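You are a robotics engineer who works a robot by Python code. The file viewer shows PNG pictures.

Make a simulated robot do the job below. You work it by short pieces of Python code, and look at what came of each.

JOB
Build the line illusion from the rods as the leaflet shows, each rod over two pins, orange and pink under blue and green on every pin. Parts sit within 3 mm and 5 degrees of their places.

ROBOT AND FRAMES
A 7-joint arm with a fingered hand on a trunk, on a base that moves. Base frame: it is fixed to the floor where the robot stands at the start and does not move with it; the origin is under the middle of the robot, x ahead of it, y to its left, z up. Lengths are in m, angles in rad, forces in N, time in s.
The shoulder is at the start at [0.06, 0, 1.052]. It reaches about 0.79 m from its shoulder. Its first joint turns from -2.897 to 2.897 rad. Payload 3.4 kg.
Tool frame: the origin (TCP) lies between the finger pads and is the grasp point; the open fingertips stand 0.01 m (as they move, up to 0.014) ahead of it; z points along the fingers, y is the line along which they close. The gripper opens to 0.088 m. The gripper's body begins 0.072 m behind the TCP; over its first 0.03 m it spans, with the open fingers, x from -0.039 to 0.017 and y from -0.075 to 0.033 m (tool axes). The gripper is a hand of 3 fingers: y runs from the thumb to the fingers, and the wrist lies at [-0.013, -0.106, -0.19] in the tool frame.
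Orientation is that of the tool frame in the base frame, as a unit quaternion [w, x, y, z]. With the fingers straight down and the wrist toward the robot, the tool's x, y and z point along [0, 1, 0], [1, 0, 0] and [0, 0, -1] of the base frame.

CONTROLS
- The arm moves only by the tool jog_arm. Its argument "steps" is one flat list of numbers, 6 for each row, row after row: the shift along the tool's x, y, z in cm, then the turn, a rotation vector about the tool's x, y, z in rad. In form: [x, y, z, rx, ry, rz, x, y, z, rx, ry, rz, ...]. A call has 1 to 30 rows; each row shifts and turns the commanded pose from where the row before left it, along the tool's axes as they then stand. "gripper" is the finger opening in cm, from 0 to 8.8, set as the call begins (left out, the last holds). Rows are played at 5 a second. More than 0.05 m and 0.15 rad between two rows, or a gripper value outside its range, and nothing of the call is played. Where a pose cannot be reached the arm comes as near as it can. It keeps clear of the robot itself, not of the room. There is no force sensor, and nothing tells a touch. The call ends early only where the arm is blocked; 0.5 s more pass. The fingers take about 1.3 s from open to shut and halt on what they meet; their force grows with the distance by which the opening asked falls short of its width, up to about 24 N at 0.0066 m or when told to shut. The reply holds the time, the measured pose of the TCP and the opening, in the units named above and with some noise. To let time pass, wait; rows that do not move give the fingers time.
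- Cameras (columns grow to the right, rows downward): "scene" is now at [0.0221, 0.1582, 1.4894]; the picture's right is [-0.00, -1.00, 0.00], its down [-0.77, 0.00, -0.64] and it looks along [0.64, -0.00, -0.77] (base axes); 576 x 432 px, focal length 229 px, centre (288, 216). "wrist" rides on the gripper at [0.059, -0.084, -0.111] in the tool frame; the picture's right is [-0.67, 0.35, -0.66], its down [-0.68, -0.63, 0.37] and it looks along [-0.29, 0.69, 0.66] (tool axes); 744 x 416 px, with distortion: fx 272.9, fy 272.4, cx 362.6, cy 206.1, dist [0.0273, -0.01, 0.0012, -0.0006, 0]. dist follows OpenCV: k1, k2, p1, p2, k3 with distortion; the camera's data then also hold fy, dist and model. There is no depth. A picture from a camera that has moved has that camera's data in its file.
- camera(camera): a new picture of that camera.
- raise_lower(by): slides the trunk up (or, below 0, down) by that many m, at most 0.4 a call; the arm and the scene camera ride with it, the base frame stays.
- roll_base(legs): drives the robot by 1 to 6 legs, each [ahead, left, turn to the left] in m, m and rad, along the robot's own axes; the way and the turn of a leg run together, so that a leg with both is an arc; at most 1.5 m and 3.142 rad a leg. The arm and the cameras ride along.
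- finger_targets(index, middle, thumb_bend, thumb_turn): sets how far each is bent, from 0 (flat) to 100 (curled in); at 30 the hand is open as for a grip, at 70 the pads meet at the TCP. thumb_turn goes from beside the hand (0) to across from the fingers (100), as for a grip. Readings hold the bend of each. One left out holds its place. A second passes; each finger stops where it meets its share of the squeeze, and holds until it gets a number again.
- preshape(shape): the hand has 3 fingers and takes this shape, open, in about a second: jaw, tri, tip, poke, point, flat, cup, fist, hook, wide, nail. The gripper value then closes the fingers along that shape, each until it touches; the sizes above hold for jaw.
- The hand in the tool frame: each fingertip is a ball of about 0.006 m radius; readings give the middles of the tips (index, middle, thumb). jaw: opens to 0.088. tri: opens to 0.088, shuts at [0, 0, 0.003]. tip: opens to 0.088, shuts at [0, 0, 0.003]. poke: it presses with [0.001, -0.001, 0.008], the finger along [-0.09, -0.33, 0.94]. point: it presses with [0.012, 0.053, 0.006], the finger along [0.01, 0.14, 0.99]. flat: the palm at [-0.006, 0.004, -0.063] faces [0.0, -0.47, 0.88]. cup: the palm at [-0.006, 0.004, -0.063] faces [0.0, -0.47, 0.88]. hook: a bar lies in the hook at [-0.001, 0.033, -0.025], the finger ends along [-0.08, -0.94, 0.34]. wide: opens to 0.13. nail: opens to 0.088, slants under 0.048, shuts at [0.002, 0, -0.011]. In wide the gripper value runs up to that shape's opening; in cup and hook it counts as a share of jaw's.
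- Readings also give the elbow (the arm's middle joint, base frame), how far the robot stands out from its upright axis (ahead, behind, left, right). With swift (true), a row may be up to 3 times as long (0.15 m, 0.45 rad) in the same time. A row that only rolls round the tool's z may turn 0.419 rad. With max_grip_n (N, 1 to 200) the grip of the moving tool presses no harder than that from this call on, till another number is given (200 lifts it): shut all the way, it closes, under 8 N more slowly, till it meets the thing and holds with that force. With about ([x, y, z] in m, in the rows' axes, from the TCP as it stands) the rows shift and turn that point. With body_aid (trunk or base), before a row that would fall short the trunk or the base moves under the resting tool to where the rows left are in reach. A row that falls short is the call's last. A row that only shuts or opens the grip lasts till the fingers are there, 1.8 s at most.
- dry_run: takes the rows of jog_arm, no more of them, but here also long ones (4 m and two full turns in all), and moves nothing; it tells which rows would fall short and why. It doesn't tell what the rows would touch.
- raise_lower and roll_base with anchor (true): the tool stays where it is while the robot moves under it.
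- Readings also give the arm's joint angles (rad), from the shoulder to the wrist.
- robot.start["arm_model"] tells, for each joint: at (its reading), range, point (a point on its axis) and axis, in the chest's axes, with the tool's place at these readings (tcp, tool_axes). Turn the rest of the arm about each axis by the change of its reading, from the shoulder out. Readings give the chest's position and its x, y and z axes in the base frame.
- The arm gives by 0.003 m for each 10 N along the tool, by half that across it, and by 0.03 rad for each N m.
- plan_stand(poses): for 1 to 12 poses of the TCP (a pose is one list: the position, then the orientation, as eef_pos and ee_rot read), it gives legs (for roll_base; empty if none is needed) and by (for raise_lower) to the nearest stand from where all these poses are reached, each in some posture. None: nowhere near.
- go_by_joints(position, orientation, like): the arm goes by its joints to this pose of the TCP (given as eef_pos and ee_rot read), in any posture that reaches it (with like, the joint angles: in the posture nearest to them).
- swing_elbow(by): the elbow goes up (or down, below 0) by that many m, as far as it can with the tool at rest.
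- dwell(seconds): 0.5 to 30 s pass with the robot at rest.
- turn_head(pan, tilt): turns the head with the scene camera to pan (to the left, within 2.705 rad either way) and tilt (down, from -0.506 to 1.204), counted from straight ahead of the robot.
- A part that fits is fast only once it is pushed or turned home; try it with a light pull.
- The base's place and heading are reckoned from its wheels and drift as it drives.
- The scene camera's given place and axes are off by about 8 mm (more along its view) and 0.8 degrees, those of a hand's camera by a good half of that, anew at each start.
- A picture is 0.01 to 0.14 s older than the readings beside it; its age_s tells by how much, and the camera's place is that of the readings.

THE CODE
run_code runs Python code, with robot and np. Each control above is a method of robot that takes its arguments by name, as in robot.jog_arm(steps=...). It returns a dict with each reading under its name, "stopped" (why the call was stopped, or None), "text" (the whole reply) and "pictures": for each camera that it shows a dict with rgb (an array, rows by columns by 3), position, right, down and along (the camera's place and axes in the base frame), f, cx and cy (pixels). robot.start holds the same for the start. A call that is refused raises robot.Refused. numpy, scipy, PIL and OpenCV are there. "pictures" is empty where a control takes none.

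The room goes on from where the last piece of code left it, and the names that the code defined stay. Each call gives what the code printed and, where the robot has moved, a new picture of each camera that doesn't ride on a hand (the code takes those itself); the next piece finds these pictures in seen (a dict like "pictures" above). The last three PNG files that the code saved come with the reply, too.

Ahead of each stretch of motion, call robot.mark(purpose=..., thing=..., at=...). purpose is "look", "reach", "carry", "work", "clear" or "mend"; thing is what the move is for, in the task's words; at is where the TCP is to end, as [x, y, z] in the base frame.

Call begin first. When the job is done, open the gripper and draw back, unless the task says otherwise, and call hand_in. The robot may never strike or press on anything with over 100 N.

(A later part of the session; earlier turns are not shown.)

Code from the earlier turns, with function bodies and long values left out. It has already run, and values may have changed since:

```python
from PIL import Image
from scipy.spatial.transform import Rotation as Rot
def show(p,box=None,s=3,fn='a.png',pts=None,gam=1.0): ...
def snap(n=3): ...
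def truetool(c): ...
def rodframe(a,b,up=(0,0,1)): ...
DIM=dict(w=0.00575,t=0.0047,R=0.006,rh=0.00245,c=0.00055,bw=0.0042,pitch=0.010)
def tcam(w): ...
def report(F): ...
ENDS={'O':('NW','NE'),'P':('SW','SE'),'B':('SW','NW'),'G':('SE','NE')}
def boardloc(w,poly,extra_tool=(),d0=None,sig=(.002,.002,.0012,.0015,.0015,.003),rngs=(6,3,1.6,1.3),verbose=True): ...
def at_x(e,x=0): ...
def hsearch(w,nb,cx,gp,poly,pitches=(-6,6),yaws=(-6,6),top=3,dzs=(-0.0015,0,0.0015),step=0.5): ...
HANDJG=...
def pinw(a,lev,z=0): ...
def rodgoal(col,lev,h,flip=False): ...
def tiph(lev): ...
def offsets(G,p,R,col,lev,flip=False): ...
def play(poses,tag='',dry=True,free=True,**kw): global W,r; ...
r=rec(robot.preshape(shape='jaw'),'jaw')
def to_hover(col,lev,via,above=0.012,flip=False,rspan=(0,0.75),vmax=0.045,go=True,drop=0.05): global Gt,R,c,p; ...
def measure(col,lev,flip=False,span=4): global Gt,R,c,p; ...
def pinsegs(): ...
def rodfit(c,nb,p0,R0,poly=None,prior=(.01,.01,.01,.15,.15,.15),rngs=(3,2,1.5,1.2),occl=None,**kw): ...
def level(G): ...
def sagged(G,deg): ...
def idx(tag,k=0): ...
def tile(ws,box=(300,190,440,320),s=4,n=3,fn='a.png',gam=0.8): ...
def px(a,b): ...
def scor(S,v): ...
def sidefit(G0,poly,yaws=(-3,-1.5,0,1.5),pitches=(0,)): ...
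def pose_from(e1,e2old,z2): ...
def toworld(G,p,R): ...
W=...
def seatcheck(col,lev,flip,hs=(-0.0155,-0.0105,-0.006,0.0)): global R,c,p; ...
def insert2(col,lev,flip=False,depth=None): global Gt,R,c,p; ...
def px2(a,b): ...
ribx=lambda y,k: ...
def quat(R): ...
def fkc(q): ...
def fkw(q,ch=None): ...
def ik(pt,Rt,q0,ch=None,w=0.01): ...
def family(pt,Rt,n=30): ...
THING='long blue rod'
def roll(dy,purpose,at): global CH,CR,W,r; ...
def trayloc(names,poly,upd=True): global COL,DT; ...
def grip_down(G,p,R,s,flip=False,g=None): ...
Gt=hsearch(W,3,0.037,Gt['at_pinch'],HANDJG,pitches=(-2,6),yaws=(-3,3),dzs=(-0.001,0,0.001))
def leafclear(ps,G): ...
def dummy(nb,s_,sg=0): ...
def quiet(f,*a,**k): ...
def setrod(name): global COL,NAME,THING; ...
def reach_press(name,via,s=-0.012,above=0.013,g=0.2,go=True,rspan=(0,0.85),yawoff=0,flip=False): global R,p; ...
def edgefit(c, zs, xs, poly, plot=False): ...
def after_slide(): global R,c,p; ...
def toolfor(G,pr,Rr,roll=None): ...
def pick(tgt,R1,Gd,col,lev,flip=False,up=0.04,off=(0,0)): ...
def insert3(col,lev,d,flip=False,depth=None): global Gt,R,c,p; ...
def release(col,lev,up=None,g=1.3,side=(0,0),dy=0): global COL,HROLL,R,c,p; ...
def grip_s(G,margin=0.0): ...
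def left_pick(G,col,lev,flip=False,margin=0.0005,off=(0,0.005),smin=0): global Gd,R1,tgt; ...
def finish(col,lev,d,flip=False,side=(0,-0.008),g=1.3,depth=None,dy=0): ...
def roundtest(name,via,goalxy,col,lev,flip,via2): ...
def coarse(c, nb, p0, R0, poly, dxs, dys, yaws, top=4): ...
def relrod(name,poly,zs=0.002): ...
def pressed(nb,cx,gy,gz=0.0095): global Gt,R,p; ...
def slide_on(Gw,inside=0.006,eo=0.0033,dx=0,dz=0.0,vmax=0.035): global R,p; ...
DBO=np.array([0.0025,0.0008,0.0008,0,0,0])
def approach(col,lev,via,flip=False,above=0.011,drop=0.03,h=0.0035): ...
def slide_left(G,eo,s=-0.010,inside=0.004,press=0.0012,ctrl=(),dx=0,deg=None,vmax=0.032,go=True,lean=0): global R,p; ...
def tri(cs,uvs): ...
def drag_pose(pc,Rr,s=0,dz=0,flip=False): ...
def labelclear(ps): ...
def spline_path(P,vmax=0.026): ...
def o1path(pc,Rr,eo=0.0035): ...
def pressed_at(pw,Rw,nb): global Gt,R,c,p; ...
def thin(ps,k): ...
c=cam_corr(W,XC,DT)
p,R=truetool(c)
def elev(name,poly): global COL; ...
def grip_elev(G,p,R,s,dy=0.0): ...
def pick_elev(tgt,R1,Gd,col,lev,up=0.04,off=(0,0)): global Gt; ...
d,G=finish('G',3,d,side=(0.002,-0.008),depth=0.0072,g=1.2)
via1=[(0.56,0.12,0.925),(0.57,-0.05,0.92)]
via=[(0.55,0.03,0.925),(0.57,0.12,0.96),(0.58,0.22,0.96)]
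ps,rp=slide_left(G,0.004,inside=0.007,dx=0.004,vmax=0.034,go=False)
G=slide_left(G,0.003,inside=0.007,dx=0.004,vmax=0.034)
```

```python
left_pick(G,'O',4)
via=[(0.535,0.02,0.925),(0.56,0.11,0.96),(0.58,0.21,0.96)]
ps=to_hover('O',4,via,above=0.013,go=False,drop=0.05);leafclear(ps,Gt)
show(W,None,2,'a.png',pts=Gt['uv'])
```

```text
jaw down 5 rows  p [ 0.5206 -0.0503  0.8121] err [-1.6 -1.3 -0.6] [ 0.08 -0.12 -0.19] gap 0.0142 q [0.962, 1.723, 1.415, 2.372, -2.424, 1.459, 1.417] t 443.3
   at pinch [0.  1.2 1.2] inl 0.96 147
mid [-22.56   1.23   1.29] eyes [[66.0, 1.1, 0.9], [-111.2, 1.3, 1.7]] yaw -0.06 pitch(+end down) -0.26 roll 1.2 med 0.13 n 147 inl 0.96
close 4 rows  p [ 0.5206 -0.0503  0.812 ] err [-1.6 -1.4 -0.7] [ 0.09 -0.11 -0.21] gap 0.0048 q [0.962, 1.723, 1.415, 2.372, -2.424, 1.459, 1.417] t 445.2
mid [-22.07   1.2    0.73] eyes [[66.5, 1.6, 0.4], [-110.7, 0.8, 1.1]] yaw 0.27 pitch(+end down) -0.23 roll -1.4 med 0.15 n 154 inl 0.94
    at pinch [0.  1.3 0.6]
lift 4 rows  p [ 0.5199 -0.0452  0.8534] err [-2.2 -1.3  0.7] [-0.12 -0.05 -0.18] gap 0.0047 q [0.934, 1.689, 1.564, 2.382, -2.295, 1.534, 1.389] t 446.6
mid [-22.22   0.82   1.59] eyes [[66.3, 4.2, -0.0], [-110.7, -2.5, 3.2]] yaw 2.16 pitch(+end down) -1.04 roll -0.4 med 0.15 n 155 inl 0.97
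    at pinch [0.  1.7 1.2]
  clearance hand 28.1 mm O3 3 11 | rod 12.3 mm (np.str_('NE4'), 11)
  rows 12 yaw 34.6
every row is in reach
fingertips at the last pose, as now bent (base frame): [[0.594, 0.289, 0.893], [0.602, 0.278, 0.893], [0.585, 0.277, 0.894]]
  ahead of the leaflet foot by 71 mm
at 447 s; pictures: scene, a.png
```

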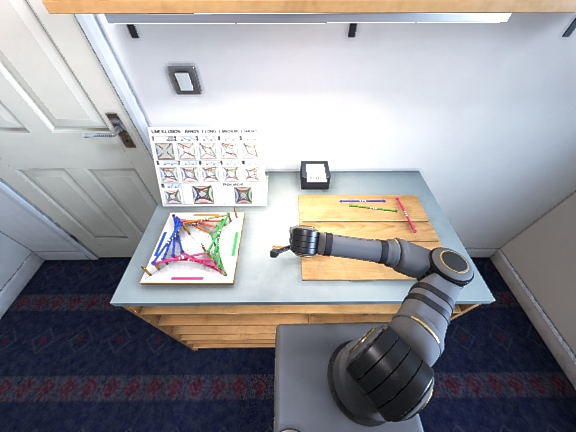

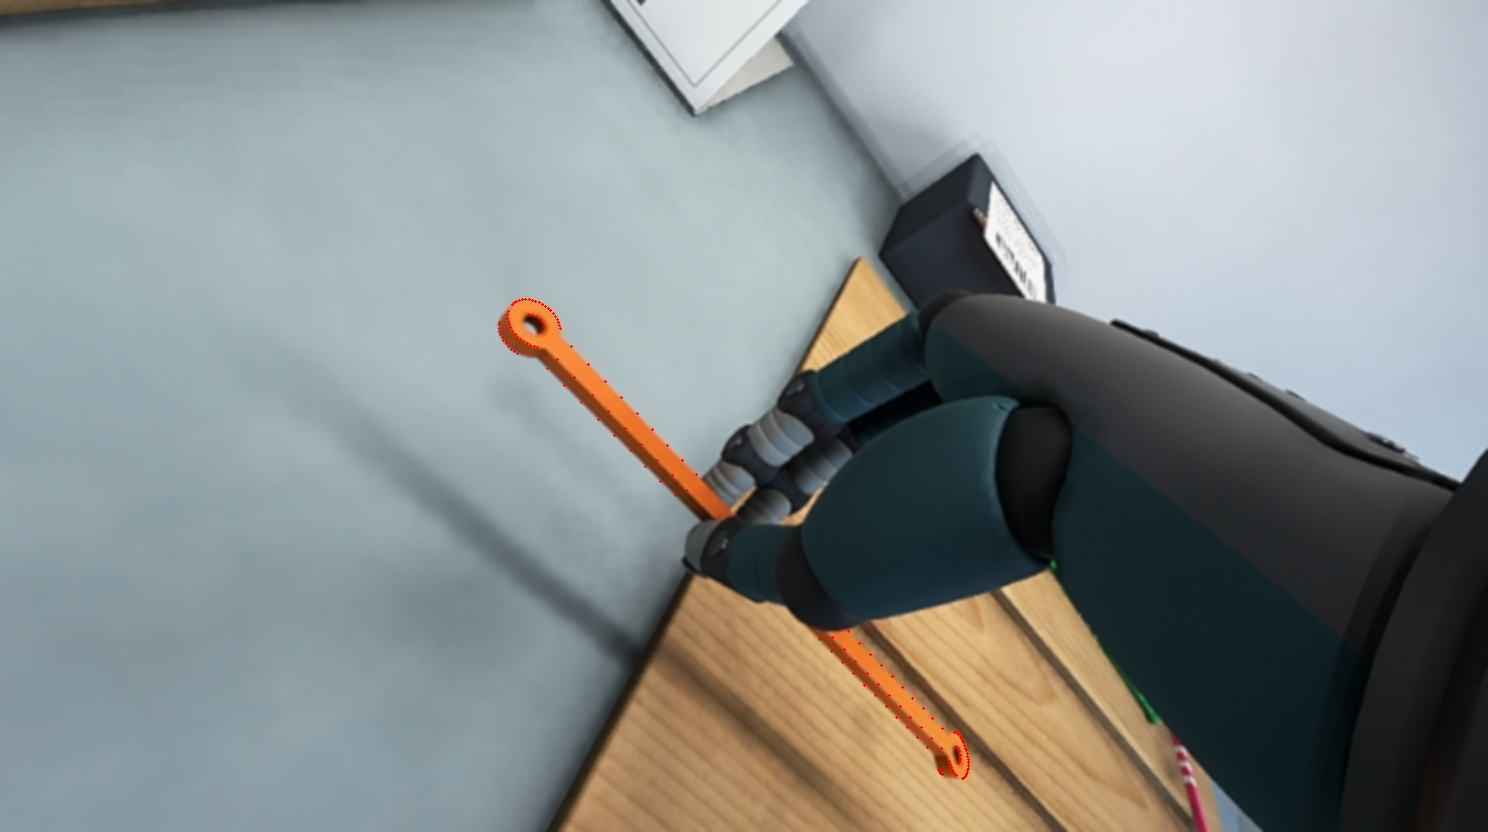

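```python
d=approach('O',4,via,False,above=0.013,drop=0.05)
```

```text
clearance hand 28.1 mm O3 3 11 | rod 12.3 mm (np.str_('NE4'), 11)
  rows 12 yaw 34.6
O4 hover 12 rows  p [0.5888 0.2795 0.8953] err [-1.1 -1.  -0.7] [-0.04 -0.08  0.07] gap 0.0045 q [-0.302, 1.557, 1.676, 0.916, -2.087, 1.203, 0.801] t 450.3
mid [-22.36  -0.25  -0.54] eyes [[66.2, 2.1, -0.6], [-110.9, -2.7, -0.5]] yaw 1.55 pitch(+end down) -0.06 roll -1.3 med 0.19 n 155 inl 0.83
    at pinch [ 0.   0.4 -0.6]
  board d [ 2.   1.9  1.5 -3.6 -0.8 -4.8] n 132 med 0.17 inl 0.95
  eye-pin (along, across, underside over tip) +end [-0.   3.4 13.3]  -end [-0.1  2.6 17.2]
O4 near 3 rows  p [0.5923 0.2815 0.8828] err [-1.2 -0.7 -2.8] [ 0.03  0.21 -0.17] gap 0.0053 q [-0.309, 1.588, 1.7, 0.892, -2.11, 1.182, 0.798] t 451.5
mid [-22.51  -0.48  -0.49] eyes [[66.1, -0.4, -2.0], [-111.1, -0.5, 1.0]] yaw 0.03 pitch(+end down) -0.97 roll 1.5 med 0.18 n 153 inl 0.82
    at pinch [ 0.  -0.5 -0.9]
  board d [ 2.3  2.   2.4 -4.2 -0.2 -7. ] n 123 med 0.14 inl 0.95
  eye-pin (along, across, underside over tip) +end [-0.5  1.   4.6]  -end [-0.6 -3.   1.8]
at 452 s; pictures: scene, a.png
```

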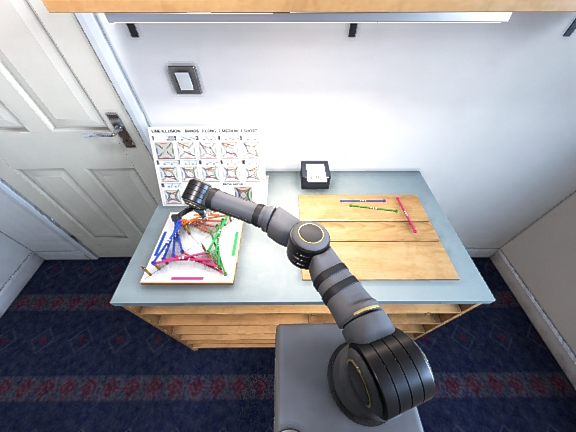

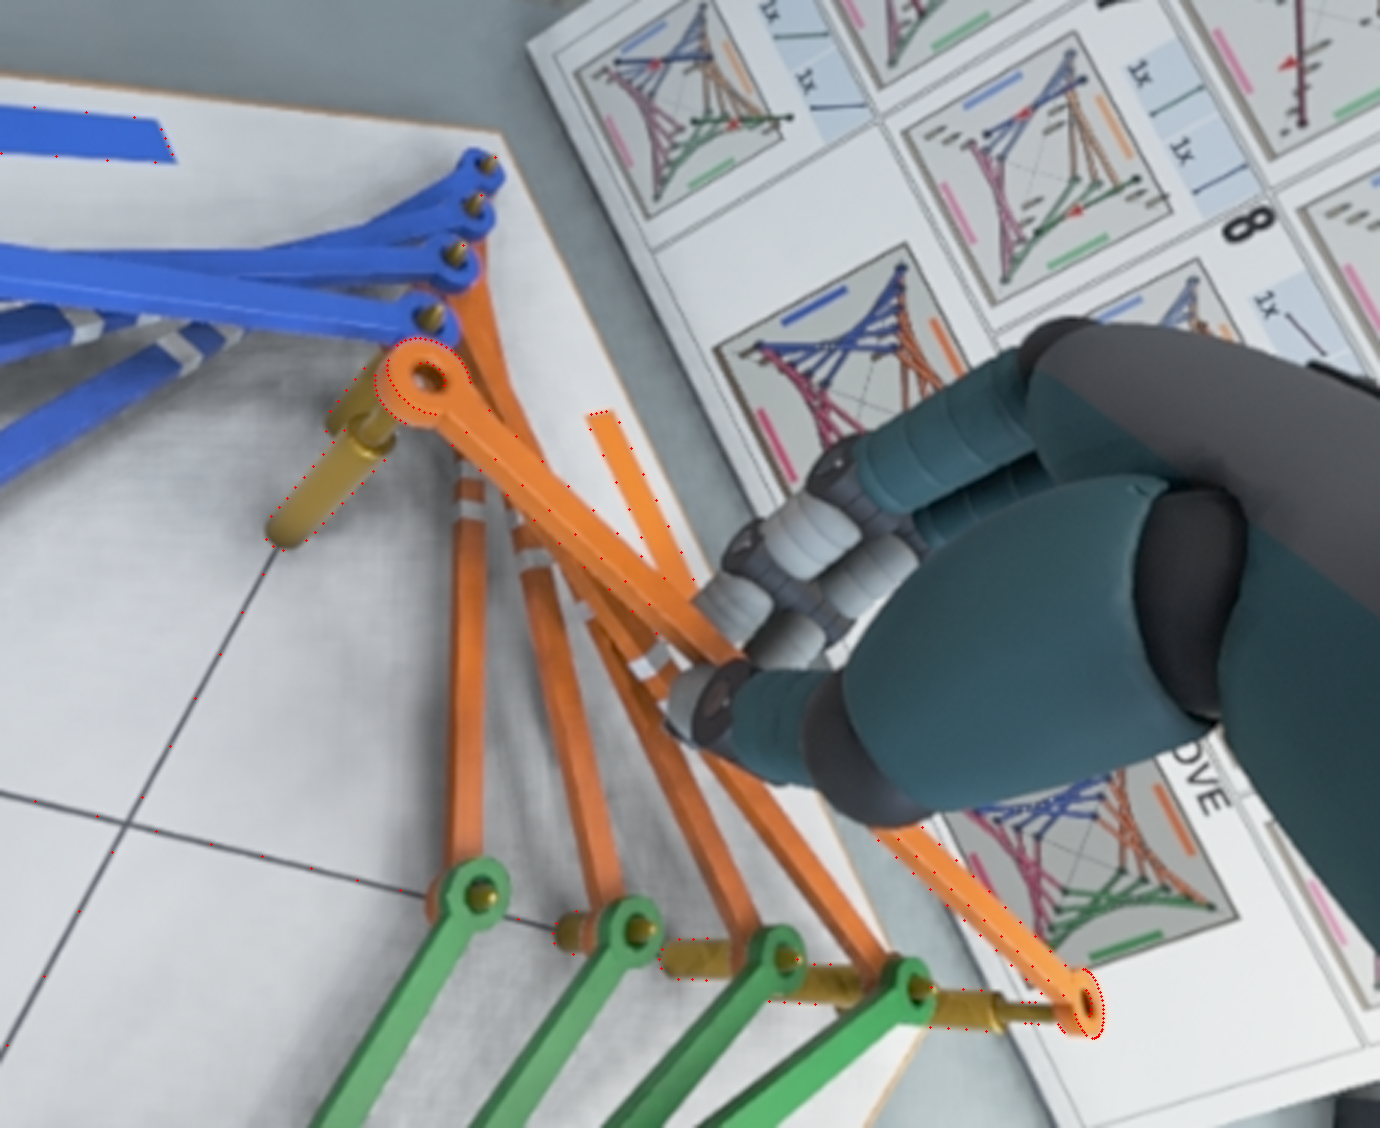

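```python
W=snap(10);d=measure('O',4,span=3)
F=rodfit(tcam(W),3,Gt['p']+[0,0.0015,0.0015],Gt['R'],HANDJG,rngs=(1.5,1.2,1.0),prior=(.003,.001,.001,.1,.05,.05));report(F);print(at_x(F['eyes'])*1000);offsets(F,p,R,'O',4,False)
a=show(W,(225,130,305,230),8,None,pts=np.r_[Gt['uv'],c['uvb']]);b=show(W,(420,325,520,405),10,None,pts=np.r_[Gt['uv'],c['uvb']]);Image.fromarray(np.hstack([a,b])).save('a.png')
```

```text
mid [-22.51  -0.5   -0.53] eyes [[66.1, -0.5, -2.1], [-111.1, -0.5, 1.0]] yaw 0.01 pitch(+end down) -0.99 roll 1.6 med 0.18 n 153 inl 0.81
    at pinch [ 0.  -0.5 -0.9]
  board d [ 2.3  2.   2.4 -3.9 -0.4 -7. ] n 123 med 0.15 inl 0.95
  eye-pin (along, across, underside over tip) +end [-0.5  1.1  4.6]  -end [-0.5 -2.9  1.7]
mid [-22.49  -0.46  -0.47] eyes [[66.1, -0.4, -1.9], [-111.1, -0.5, 1.0]] yaw 0.05 pitch(+end down) -0.95 roll 1.7 med 0.18 n 153 inl 0.79
[ 0.     -0.4441 -0.8455]
  eye-pin (along, across, underside over tip) +end [-0.5  1.   4.5]  -end [-0.5 -2.9  1.7]
at 452 s; pictures: a.png
```

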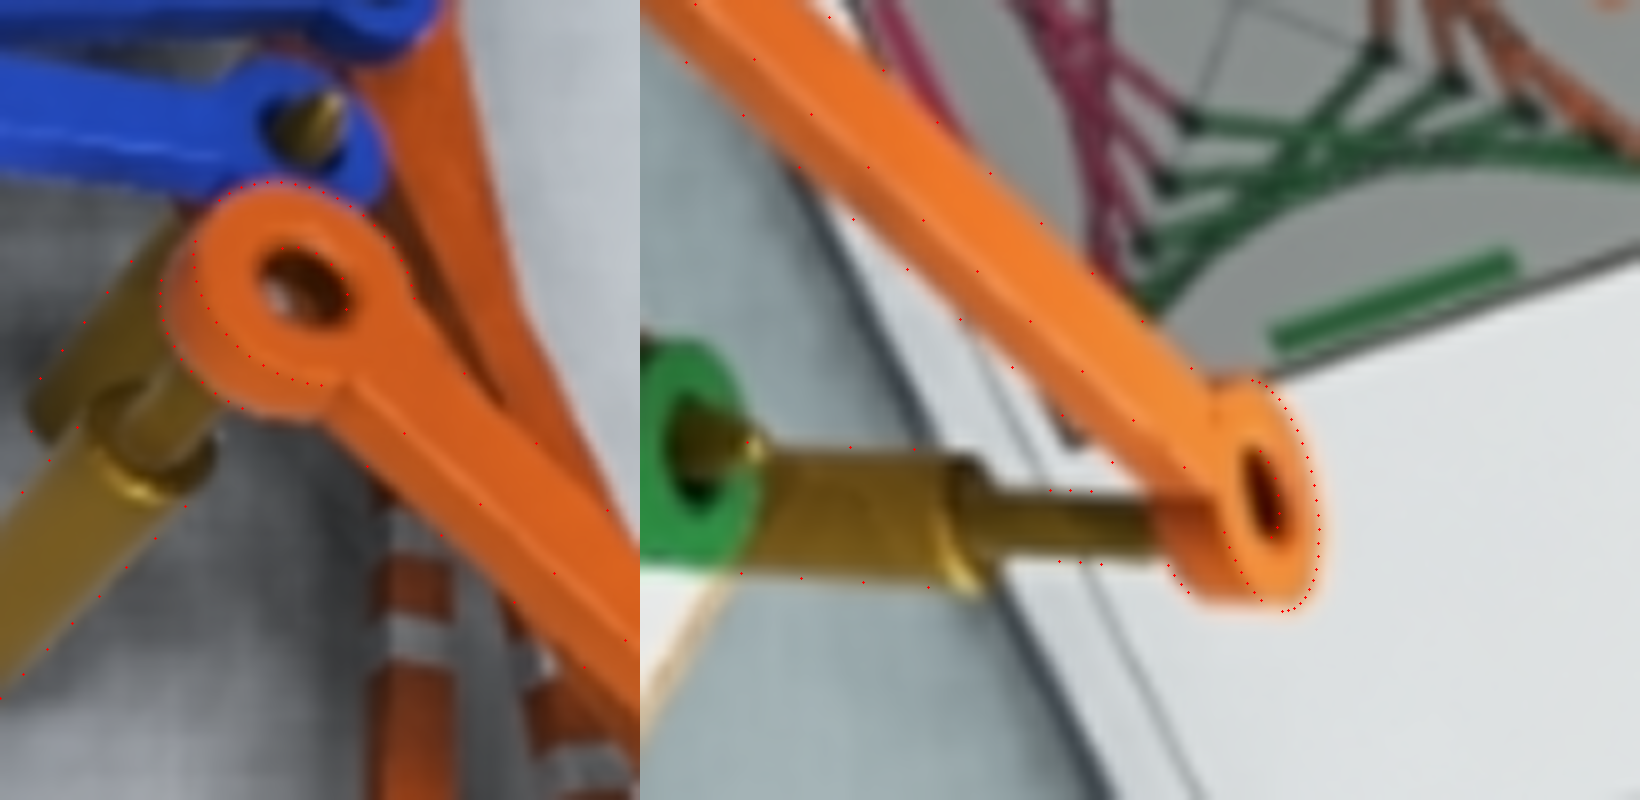

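```python
d,G=finish('O',4,d,side=(-0.002,-0.008),g=1.2)
```

```text
O4 insert 6 rows  p [0.5911 0.2825 0.8728] err [-2.8 -0.1  1.6] [-0.24  0.4  -0.51] gap 0.0033 q [-0.321, 1.597, 1.672, 0.885, -2.128, 1.173, 0.831] t 453.4
  board d [ 2.7  1.3  1.5 -3.8 -0.3 -2.7] n 112 med 0.12 inl 0.94
   inl 0.30 n 138
  eye-pin (along, across, underside over tip) +end [  0.2   0.6 -11.8]  -end [0.6 0.  0.7]
NOT released
at 453 s; pictures: scene, a.png
```

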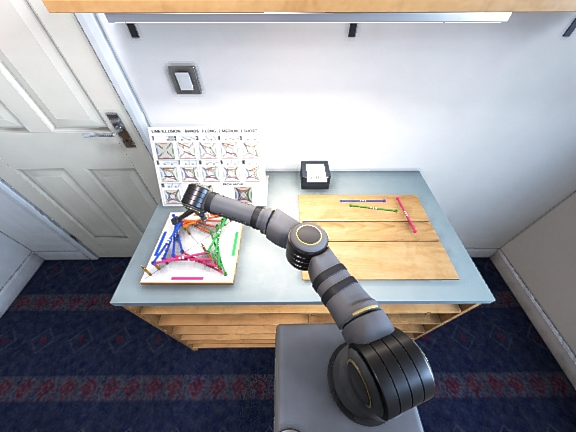

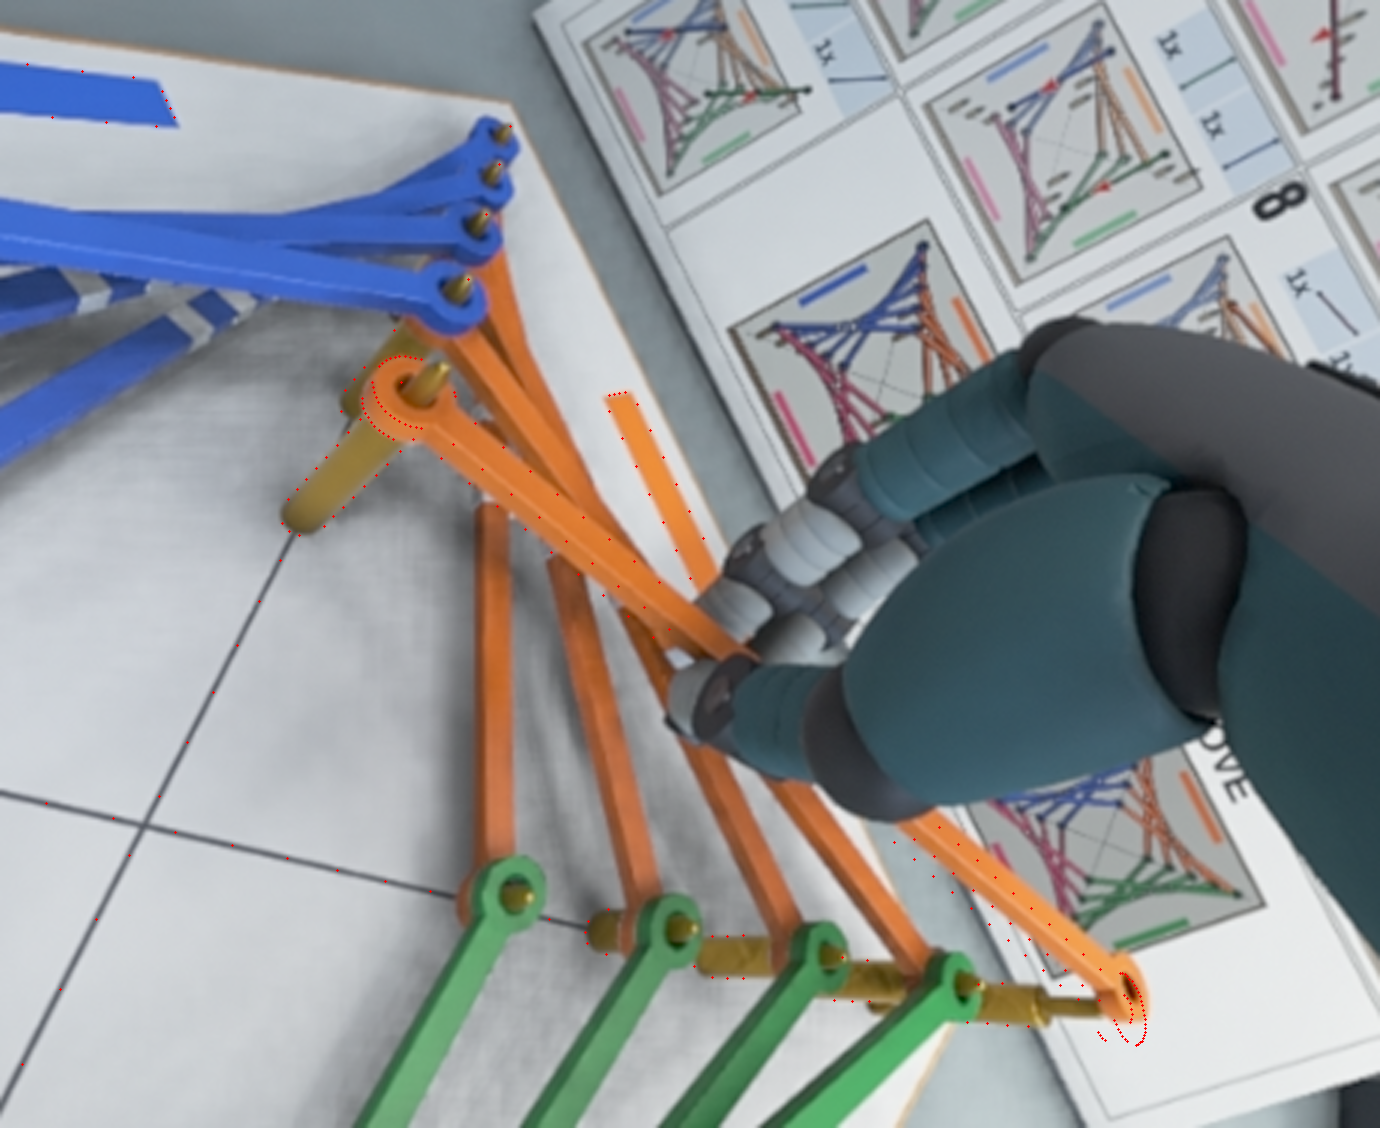

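```python
W=snap(8)
Gt=hsearch(W,3,-0.0225,np.array([0,0.0005,0.0]),HANDJG,pitches=(-1,7),yaws=(-5,3),dzs=(-0.002,-0.001,0,0.001),top=6)
c=boardloc(W,HANDJG,[tuple(Gt['eyes'])],d0=DBO);p,R=truetool(c);d=offsets(Gt,p,R,'O',4)
a=show(W,(225,130,305,230),8,None,pts=np.r_[Gt['uv'],c['uvb']]);b=show(W,(430,325,530,405),10,None,pts=np.r_[Gt['uv'],c['uvb']]);Image.fromarray(np.hstack([a,b])).save('a.png')
print(r['finger_gap'],DIM)
```

```text
mid [-22.5    0.54  -3.29] eyes [[65.9, -1.6, 1.6], [-110.9, 2.7, -8.1]] yaw -1.42 pitch(+end down) 3.14 roll -0.0 med 0.18 n 151 inl 0.75
    at pinch [ 0.  -0.  -2.1]
  board d [ 2.6  1.2  1.4 -2.8 -0.6 -2.7] n 114 med 0.12 inl 0.96
  eye-pin (along, across, underside over tip) +end [  0.1   1.5 -10.8]  -end [ 0.4 -4.   1.2]
0.0033 {'w': np.float64(0.005758747587401623), 't': np.float64(0.004689204437085321), 'R': np.float64(0.00604145872535372), 'rh': np.float64(0.002441187480001698), 'c': np.float64(0.0005579712034677689), 'bw': np.float64(0.004197348675141081), 'pitch': np.float64(0.010007127613794822), 'e': np.float64(0.00019768558710497606), 'a12c': np.float64(-1.0455525713019738e-06), 'a12s': np.float64(-8.39705059537646e-06), 'dL': 0.0, 'tb': np.float64(0.004706471876498631)}
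at 453 s; pictures: a.png
```

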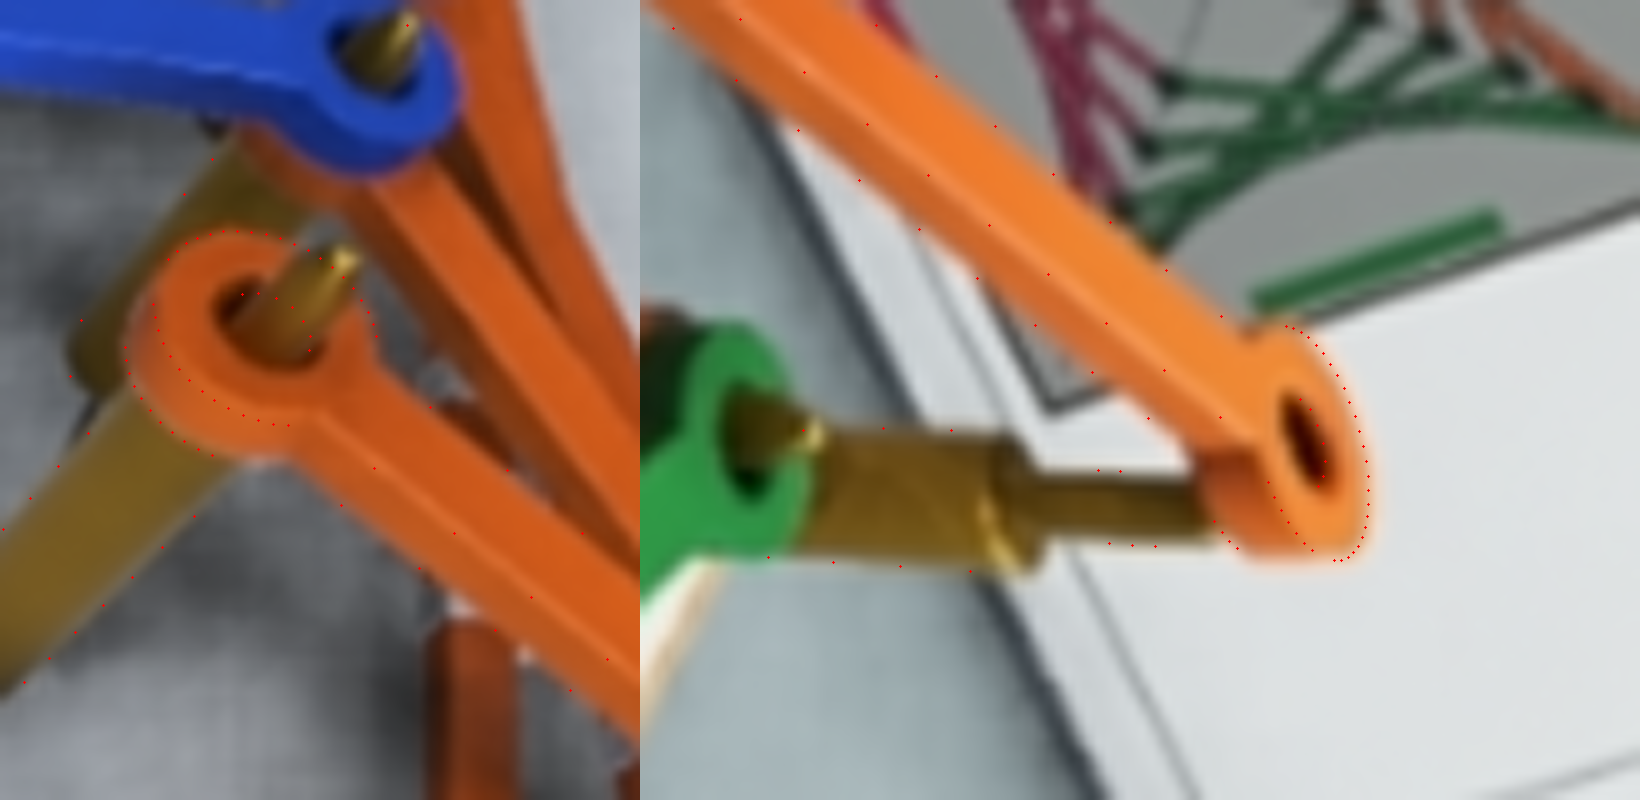

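```python
pr,Rr=rodgoal('O',4,0)
def goal3(col,lev,a,b):
    pr,Rr=rodgoal(col,lev,0)
    return rodframe(*[pinw(e,lev,tiph(lev)+0.0047)+Rr@np.array(v) for e,v in zip(ENDS[col],(a,b))])
F=rodfit(c,3,*goal3('O',4,[0,0.0004,-0.0118],[0,-0.005,0]),HANDJG,rngs=(2,1.3),occl=pinsegs(),prior=(.001,.0003,.0003,.02,.002,.002))
G=dict(F);G['eyes']=(F['eyes']-p)@R;G['R']=R.T@F['R'];G['p']=R.T@(F['p']-p);G['at_pinch']=at_x(G['eyes']);report(G);d=offsets(G,p,R,'O',4)
Gt=G;a0,b0=d/1000
ps=[(p,R)]+[toolfor(Gt,*goal3('O',4,a0*[1,1-t,1],[b0[0],b0[1]*(1-t)+0.0008*t,b0[2]-0.001*t*t])) for t in(0.35,0.7,1,1)]
print([((x-p)*1000).round(1).tolist() for x,y in ps],np.degrees(Rot.from_matrix(R.T@ps[-1][1]).as_rotvec()))
robot.mark(purpose='mend',thing=THING,at=list(map(float,ps[-1][0])))
play(ps,'O4 swing')
d,G=seatcheck('O',4,False,hs=(-0.0135,-0.0085,-0.004,0.0))
show(W,(120,40,580,416),3,'a.png',pts=np.r_[G['uv'],c['uvb']],gam=0.7)
```

```text
mid [-22.49   0.56  -3.24] eyes [[66.0, -1.6, 1.6], [-110.9, 2.7, -8.1]] yaw -1.41 pitch(+end down) 3.15 roll -0.4 med 0.16 n 136 inl 0.79
  eye-pin (along, across, underside over tip) +end [  0.1   1.5 -10.8]  -end [ 0.4 -4.   1.2]
[[0.0, 0.0, 0.0], [-0.1, -0.4, -0.0], [-0.3, -0.6, -0.2], [-0.5, -0.7, -0.4], [-0.5, -0.7, -0.4]] [0.1859 0.3138 2.0382]
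O4 swing 4 rows  p [0.5925 0.2823 0.8719] err [-0.8 -0.1 -2.1] [-0.11 -0.14 -0.05] gap 0.0039 q [-0.335, 1.593, 1.663, 0.873, -2.135, 1.187, 0.871] t 454.8
  board d [ 1.3  1.3  1.6 -2.6 -0.1 -4.3] n 115 med 0.13 inl 0.92
   inl 0.30 n 137
  eye-pin (along, across, underside over tip) +end [  0.3  -0.7 -13.5]  -end [0.7 0.1 0.5]
at 455 s; pictures: scene, a.png
```

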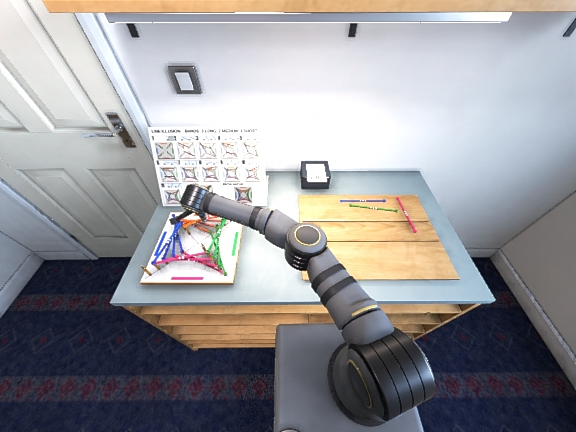

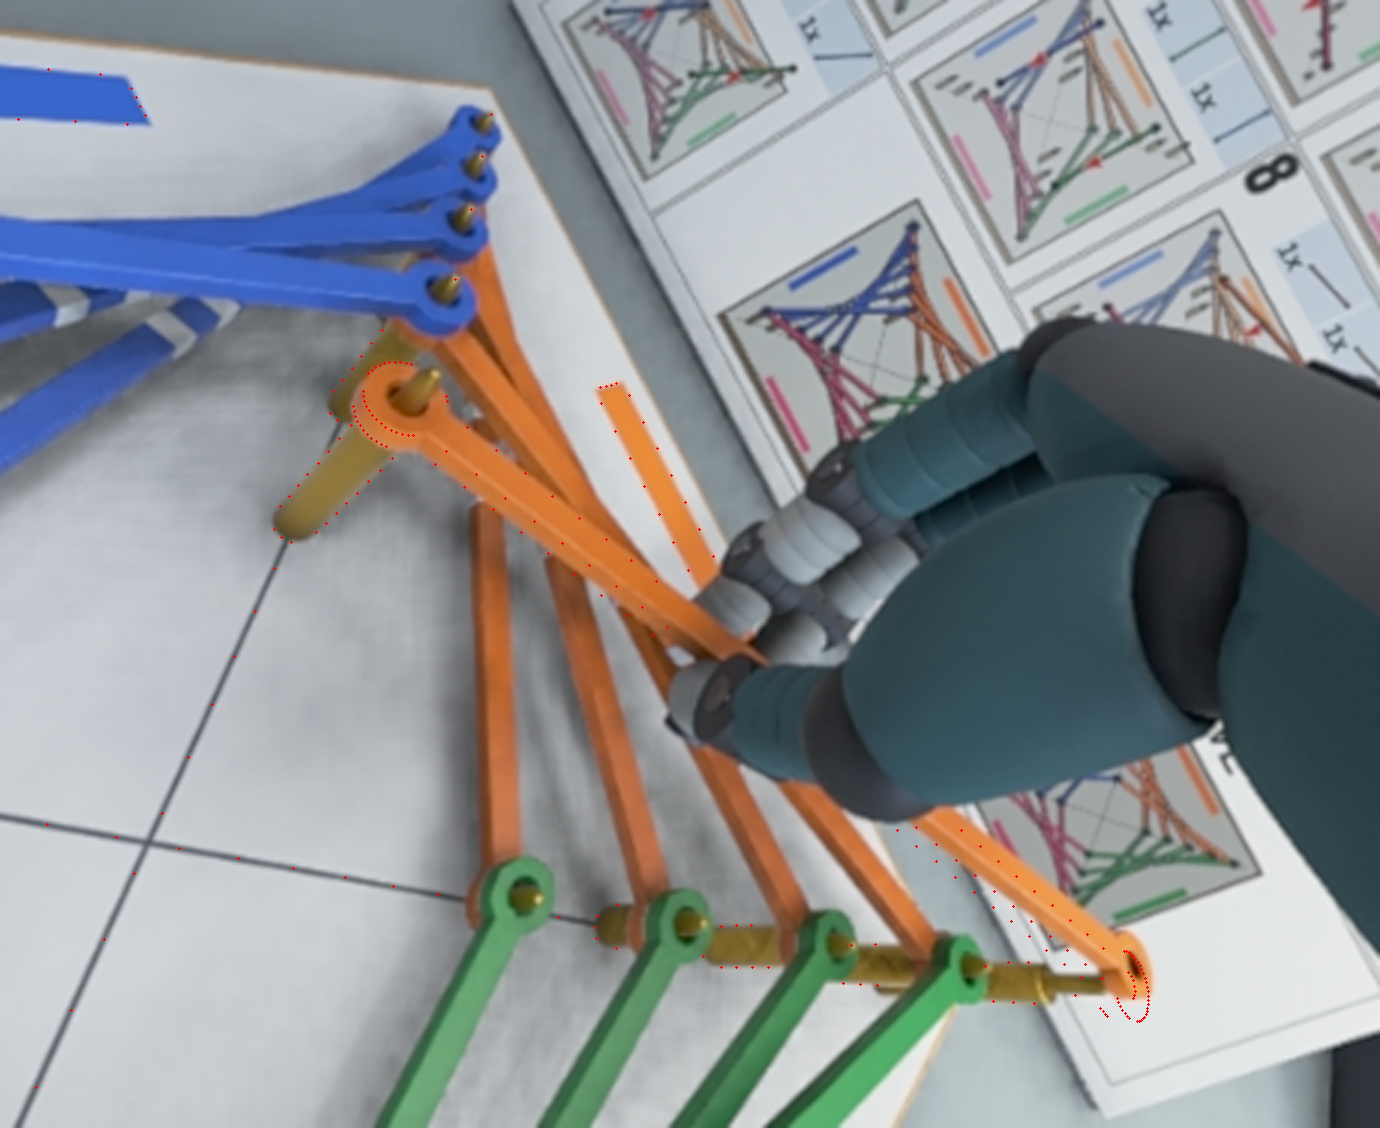

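```python
Gt=hsearch(W,3,-0.0225,np.array([0,0.0005,-0.0015]),HANDJG,pitches=(1,6),yaws=(-6,1),dzs=(-0.002,-0.001,0,0.001),top=6)
d=offsets(Gt,p,R,'O',4);a0,b0=d/1000
A1=a0+[0,0,0.004];A1[1]=0;B1=b0+[0,0.001,0.0075]
ps=[(p,R)]+[toolfor(Gt,*goal3('O',4,a0+(A1-a0)*t,b0+(B1-b0)*t)) for t in(0.35,0.8,1)]
print([((x-p)*1000).round(1).tolist() for x,y in ps],np.degrees(Rot.from_matrix(R.T@ps[-1][1]).as_rotvec()))
play(ps,'O4 ease')
Gt=hsearch(W,3,-0.0225,np.array([0,0.0005,-0.0005]),HANDJG,pitches=(-2,6),yaws=(-6,3),dzs=(-0.002,-0.001,0,0.001),top=6)
c=boardloc(W,HANDJG,[tuple(Gt['eyes'])],d0=DBO);p,R=truetool(c);d=offsets(Gt,p,R,'O',4)
show(W,(120,40,580,416),3,'a.png',pts=np.r_[Gt['uv'],c['uvb']],gam=0.7)
```

```text
mid [-22.3    1.31  -4.25] eyes [[66.0, -4.3, 0.7], [-110.6, 7.0, -9.2]] yaw -3.66 pitch(+end down) 3.17 roll 0.8 med 0.17 n 151 inl 0.80
    at pinch [ 0.  -0.1 -3. ]
  eye-pin (along, across, underside over tip) +end [  0.1   1.7 -10.6]  -end [ 0.5 -3.8  1.3]
[[0.0, 0.0, 0.0], [0.4, -0.2, 1.9], [0.7, -0.0, 4.3], [0.8, 0.0, 5.3]] [-0.0492 -1.1284  0.8725]
O4 ease 3 rows  p [0.591  0.2811 0.8768] err [-3.5 -2.  -1.9] [-0.05  0.18 -0.35] gap 0.0028 q [-0.347, 1.578, 1.653, 0.864, -2.135, 1.208, 0.881] t 456.1
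mid [-21.79   0.77  -2.24] eyes [[66.4, -4.0, 4.3], [-110.0, 5.5, -8.8]] yaw -3.07 pitch(+end down) 4.22 roll 3.3 med 0.21 n 150 inl 0.77
    at pinch [ 0.  -0.4 -0.6]
  board d [ 2.9  1.8  0.7 -2.9  0.  -5.3] n 119 med 0.14 inl 0.92
  eye-pin (along, across, underside over tip) +end [ -0.5   0.6 -11.4]  -end [ 0.3 -0.6  7.2]
at 456 s; pictures: scene, a.png
```

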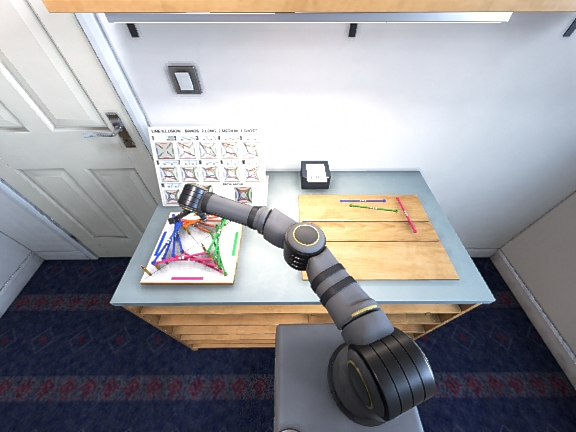

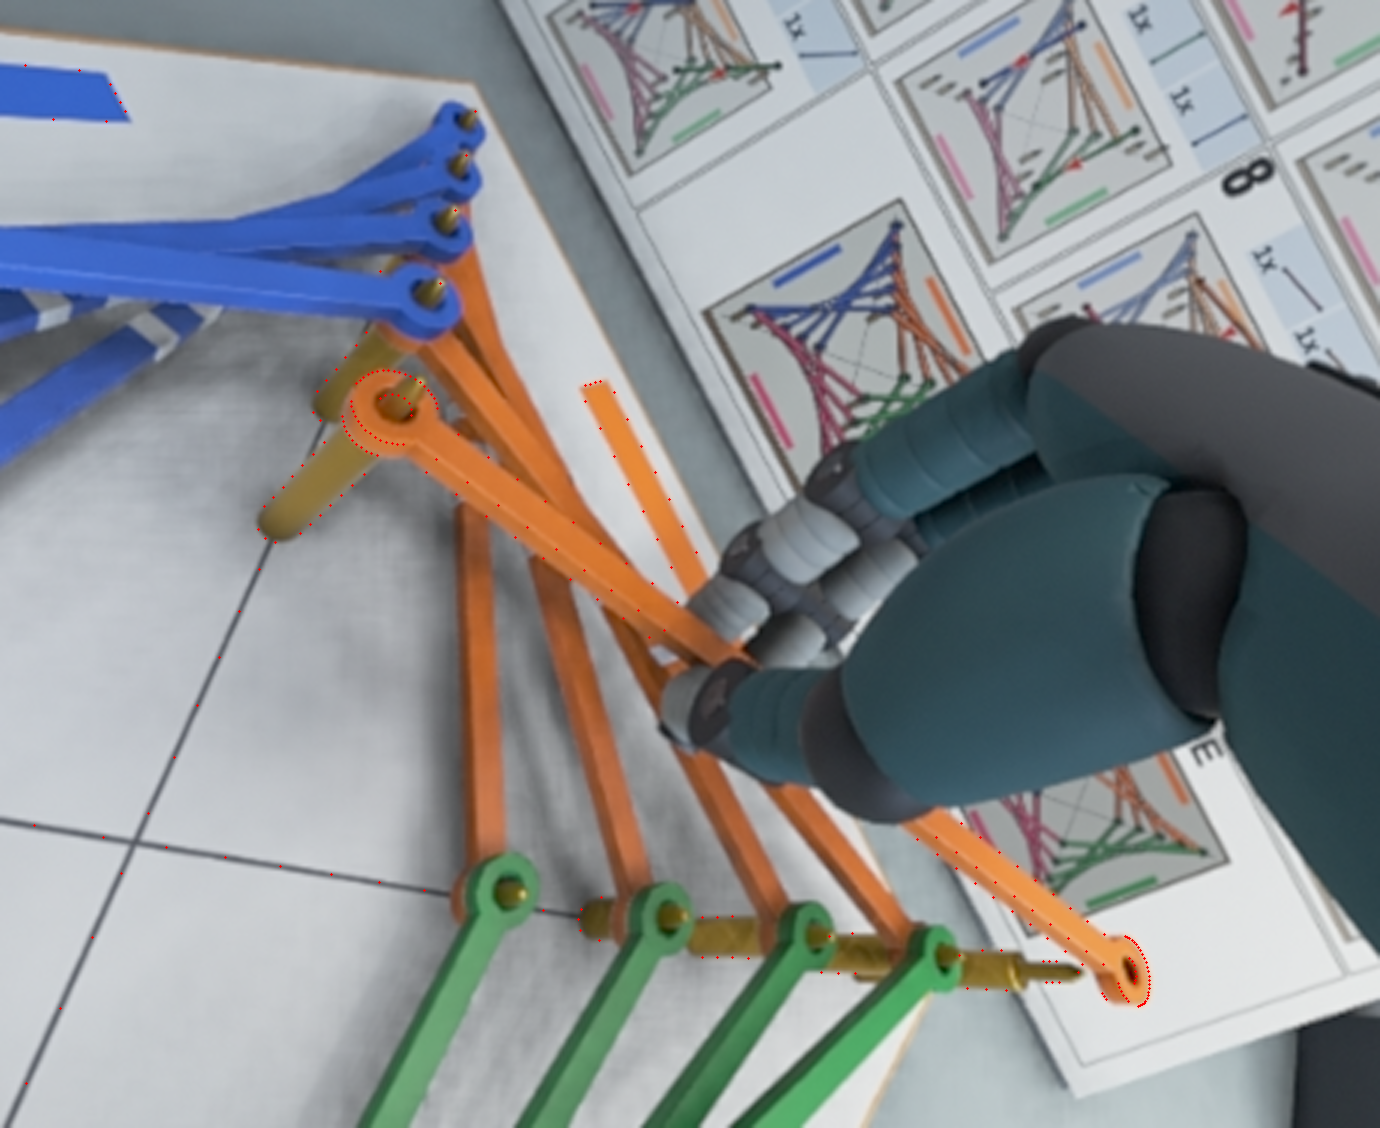

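```python
a0,b0=d/1000
A1=a0*[0.5,1,1];B1=np.array([A1[0],0,0.002])
ps=[(p,R)]+[toolfor(Gt,*goal3('O',4,a0+(A1-a0)*t,b0+(B1-b0)*t)) for t in(0.35,0.8,1)]
print([((x-p)*1000).round(1).tolist() for x,y in ps],np.degrees(Rot.from_matrix(R.T@ps[-1][1]).as_rotvec()))
play(ps,'O4 lower')
Gt=hsearch(W,3,Gt['p'][0],Gt['at_pinch'],HANDJG,pitches=(0,7),yaws=(-6,2),dzs=(-0.002,-0.001,0,0.001),top=6)
c=boardloc(W,HANDJG,[tuple(Gt['eyes'])],d0=DBO);p,R=truetool(c);d=offsets(Gt,p,R,'O',4)
show(W,(120,40,580,416),3,'a.png',pts=np.r_[Gt['uv'],c['uvb']],gam=0.7)
```

```text
[[0.0, 0.0, 0.0], [0.2, -0.5, -0.7], [0.1, -0.6, -1.5], [0.1, -0.6, -1.9]] [0.0743 1.6826 0.2075]
O4 lower 3 rows  p [0.5929 0.2824 0.8747] err [-1.   0.9 -0.9] [-0.    0.09 -0.56] gap 0.0048 q [-0.33, 1.588, 1.66, 0.88, -2.126, 1.192, 0.888] t 457.3
mid [-22.2    0.97  -2.37] eyes [[66.0, -3.8, 4.2], [-110.4, 5.7, -8.9]] yaw -3.09 pitch(+end down) 4.25 roll 2.1 med 0.22 n 149 inl 0.75
    at pinch [ 0.  -0.2 -0.7]
  board d [ 0.8  0.9  0.6 -3.6  0.2 -6.1] n 116 med 0.17 inl 0.94
  eye-pin (along, across, underside over tip) +end [ -0.4   0.6 -11.7]  -end [ 0.  -0.8  2. ]
at 457 s; pictures: scene, a.png
```

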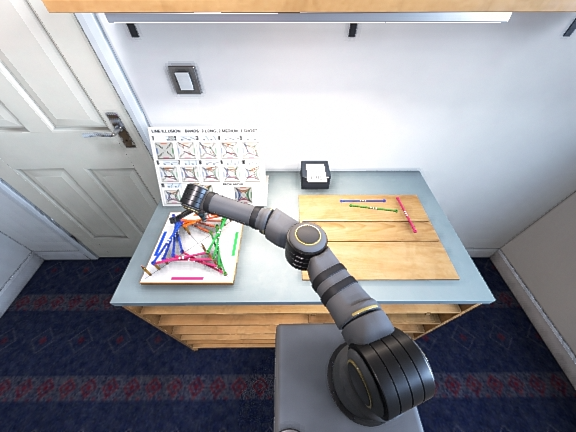

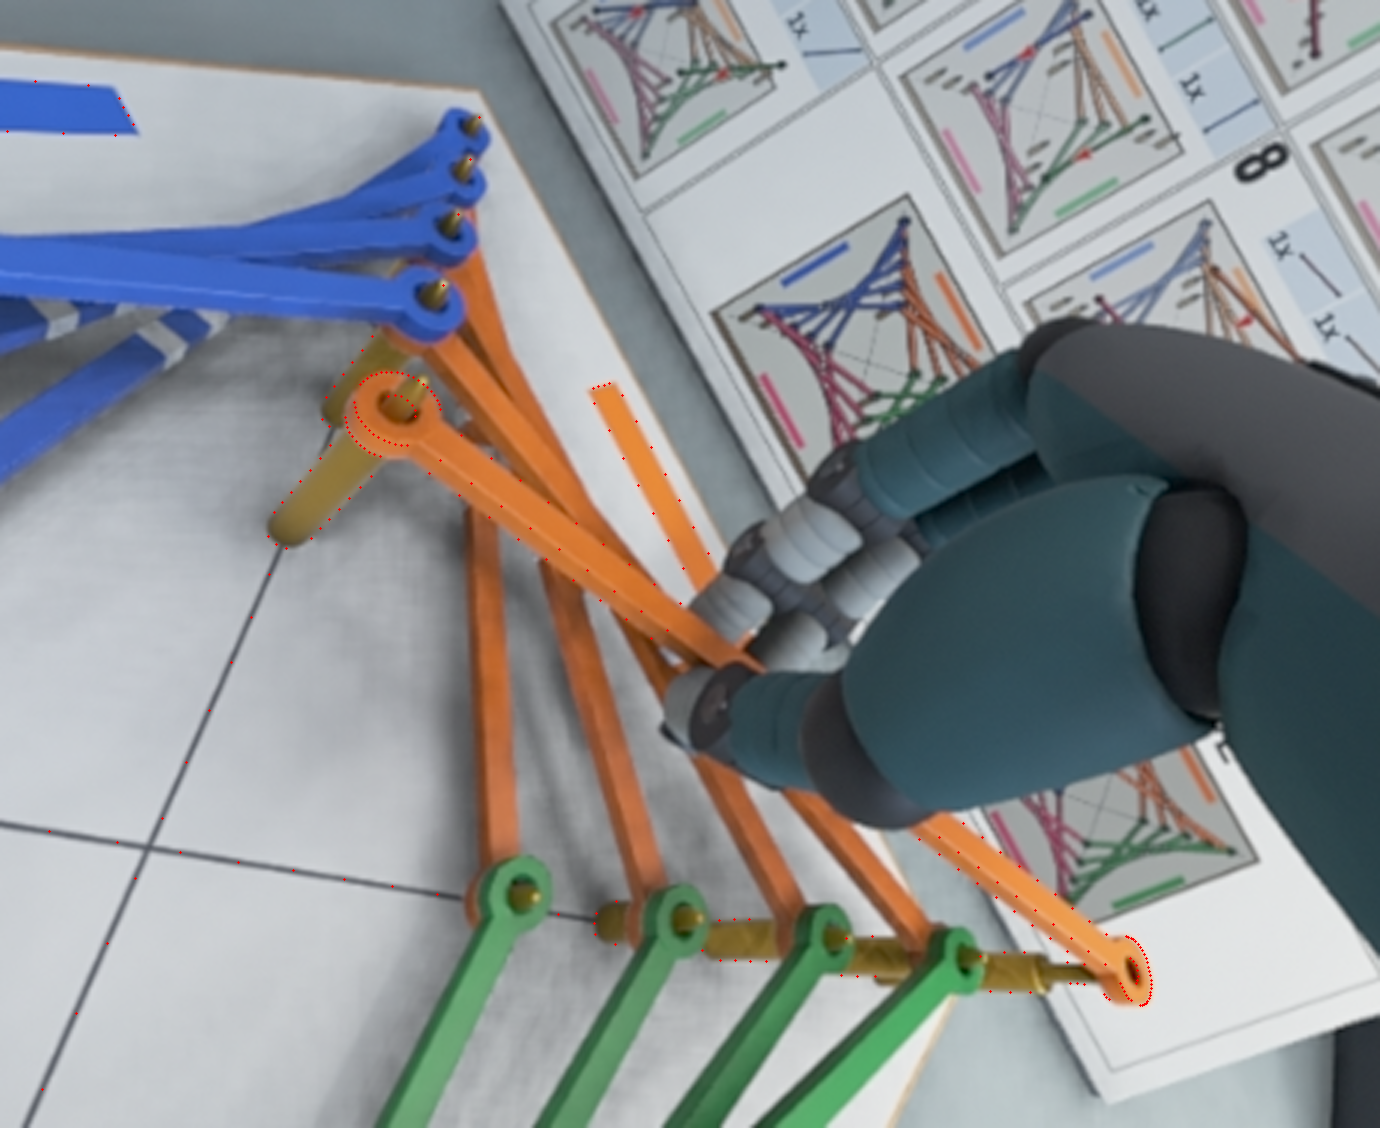

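```python
a0,b0=d/1000
ps=[(p,R)]+[toolfor(Gt,*goal3('O',4,a0,[a0[0],b0[1]*0.4,h])) for h in(0.0005,-0.0015,-0.004,-0.008,-0.0105)]
robot.mark(purpose='carry',thing=THING,at=list(map(float,ps[-1][0])))
play(ps,'O4 insert')
d,G=seatcheck('O',4,False,hs=(-0.0135,-0.0085,0.0))
show(W,(120,40,580,416),3,'a.png',pts=np.r_[G['uv'],c['uvb']],gam=0.7)
if G['inl']>0.6 and np.linalg.norm(d[:,:2],axis=1).max()<1.7 and d[:,2].max()<-3.5:
    F=release('O',4,g=1.2,side=(-0.002,-0.008));show(W,None,2,'b.png',pts=F['uv'])
else: print('NOT released')
```

```text
O4 insert 5 rows  p [0.5924 0.2814 0.8698] err [-1.3 -0.5 -0.9] [-0.2   0.41 -0.05] gap 0.0041 q [-0.276, 1.611, 1.674, 0.935, -2.114, 1.148, 0.925] t 459.1
  board d [ 2.1  1.7  1.7 -3.4  0.3 -5.3] n 107 med 0.15 inl 0.93
   inl 0.82 n 132
  eye-pin (along, across, underside over tip) +end [ -0.6   1.1 -10.8]  -end [-0.7 -0.8 -6.9]
  clearance hand 15.1 mm O3 3 0 
release 4 rows  p [0.5906 0.2745 0.8939] err [ 0.4  1.6 -0.5] [-0.15  0.1   0.03] gap 0.0099 q [-0.236, 1.583, 1.71, 1.0, -2.108, 1.206, 0.925] t 461.3
  board d [ 1.8  0.5  1.5 -0.7 -0.9 -6.5] n 114 med 0.11 inl 0.96
  placed O 4 eye errors mm [[-0.8, 1.0, 3.7], [-0.9, -0.3, 1.6]] n 119 inl 0.76
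at 461 s; pictures: scene, a.png, b.png
```

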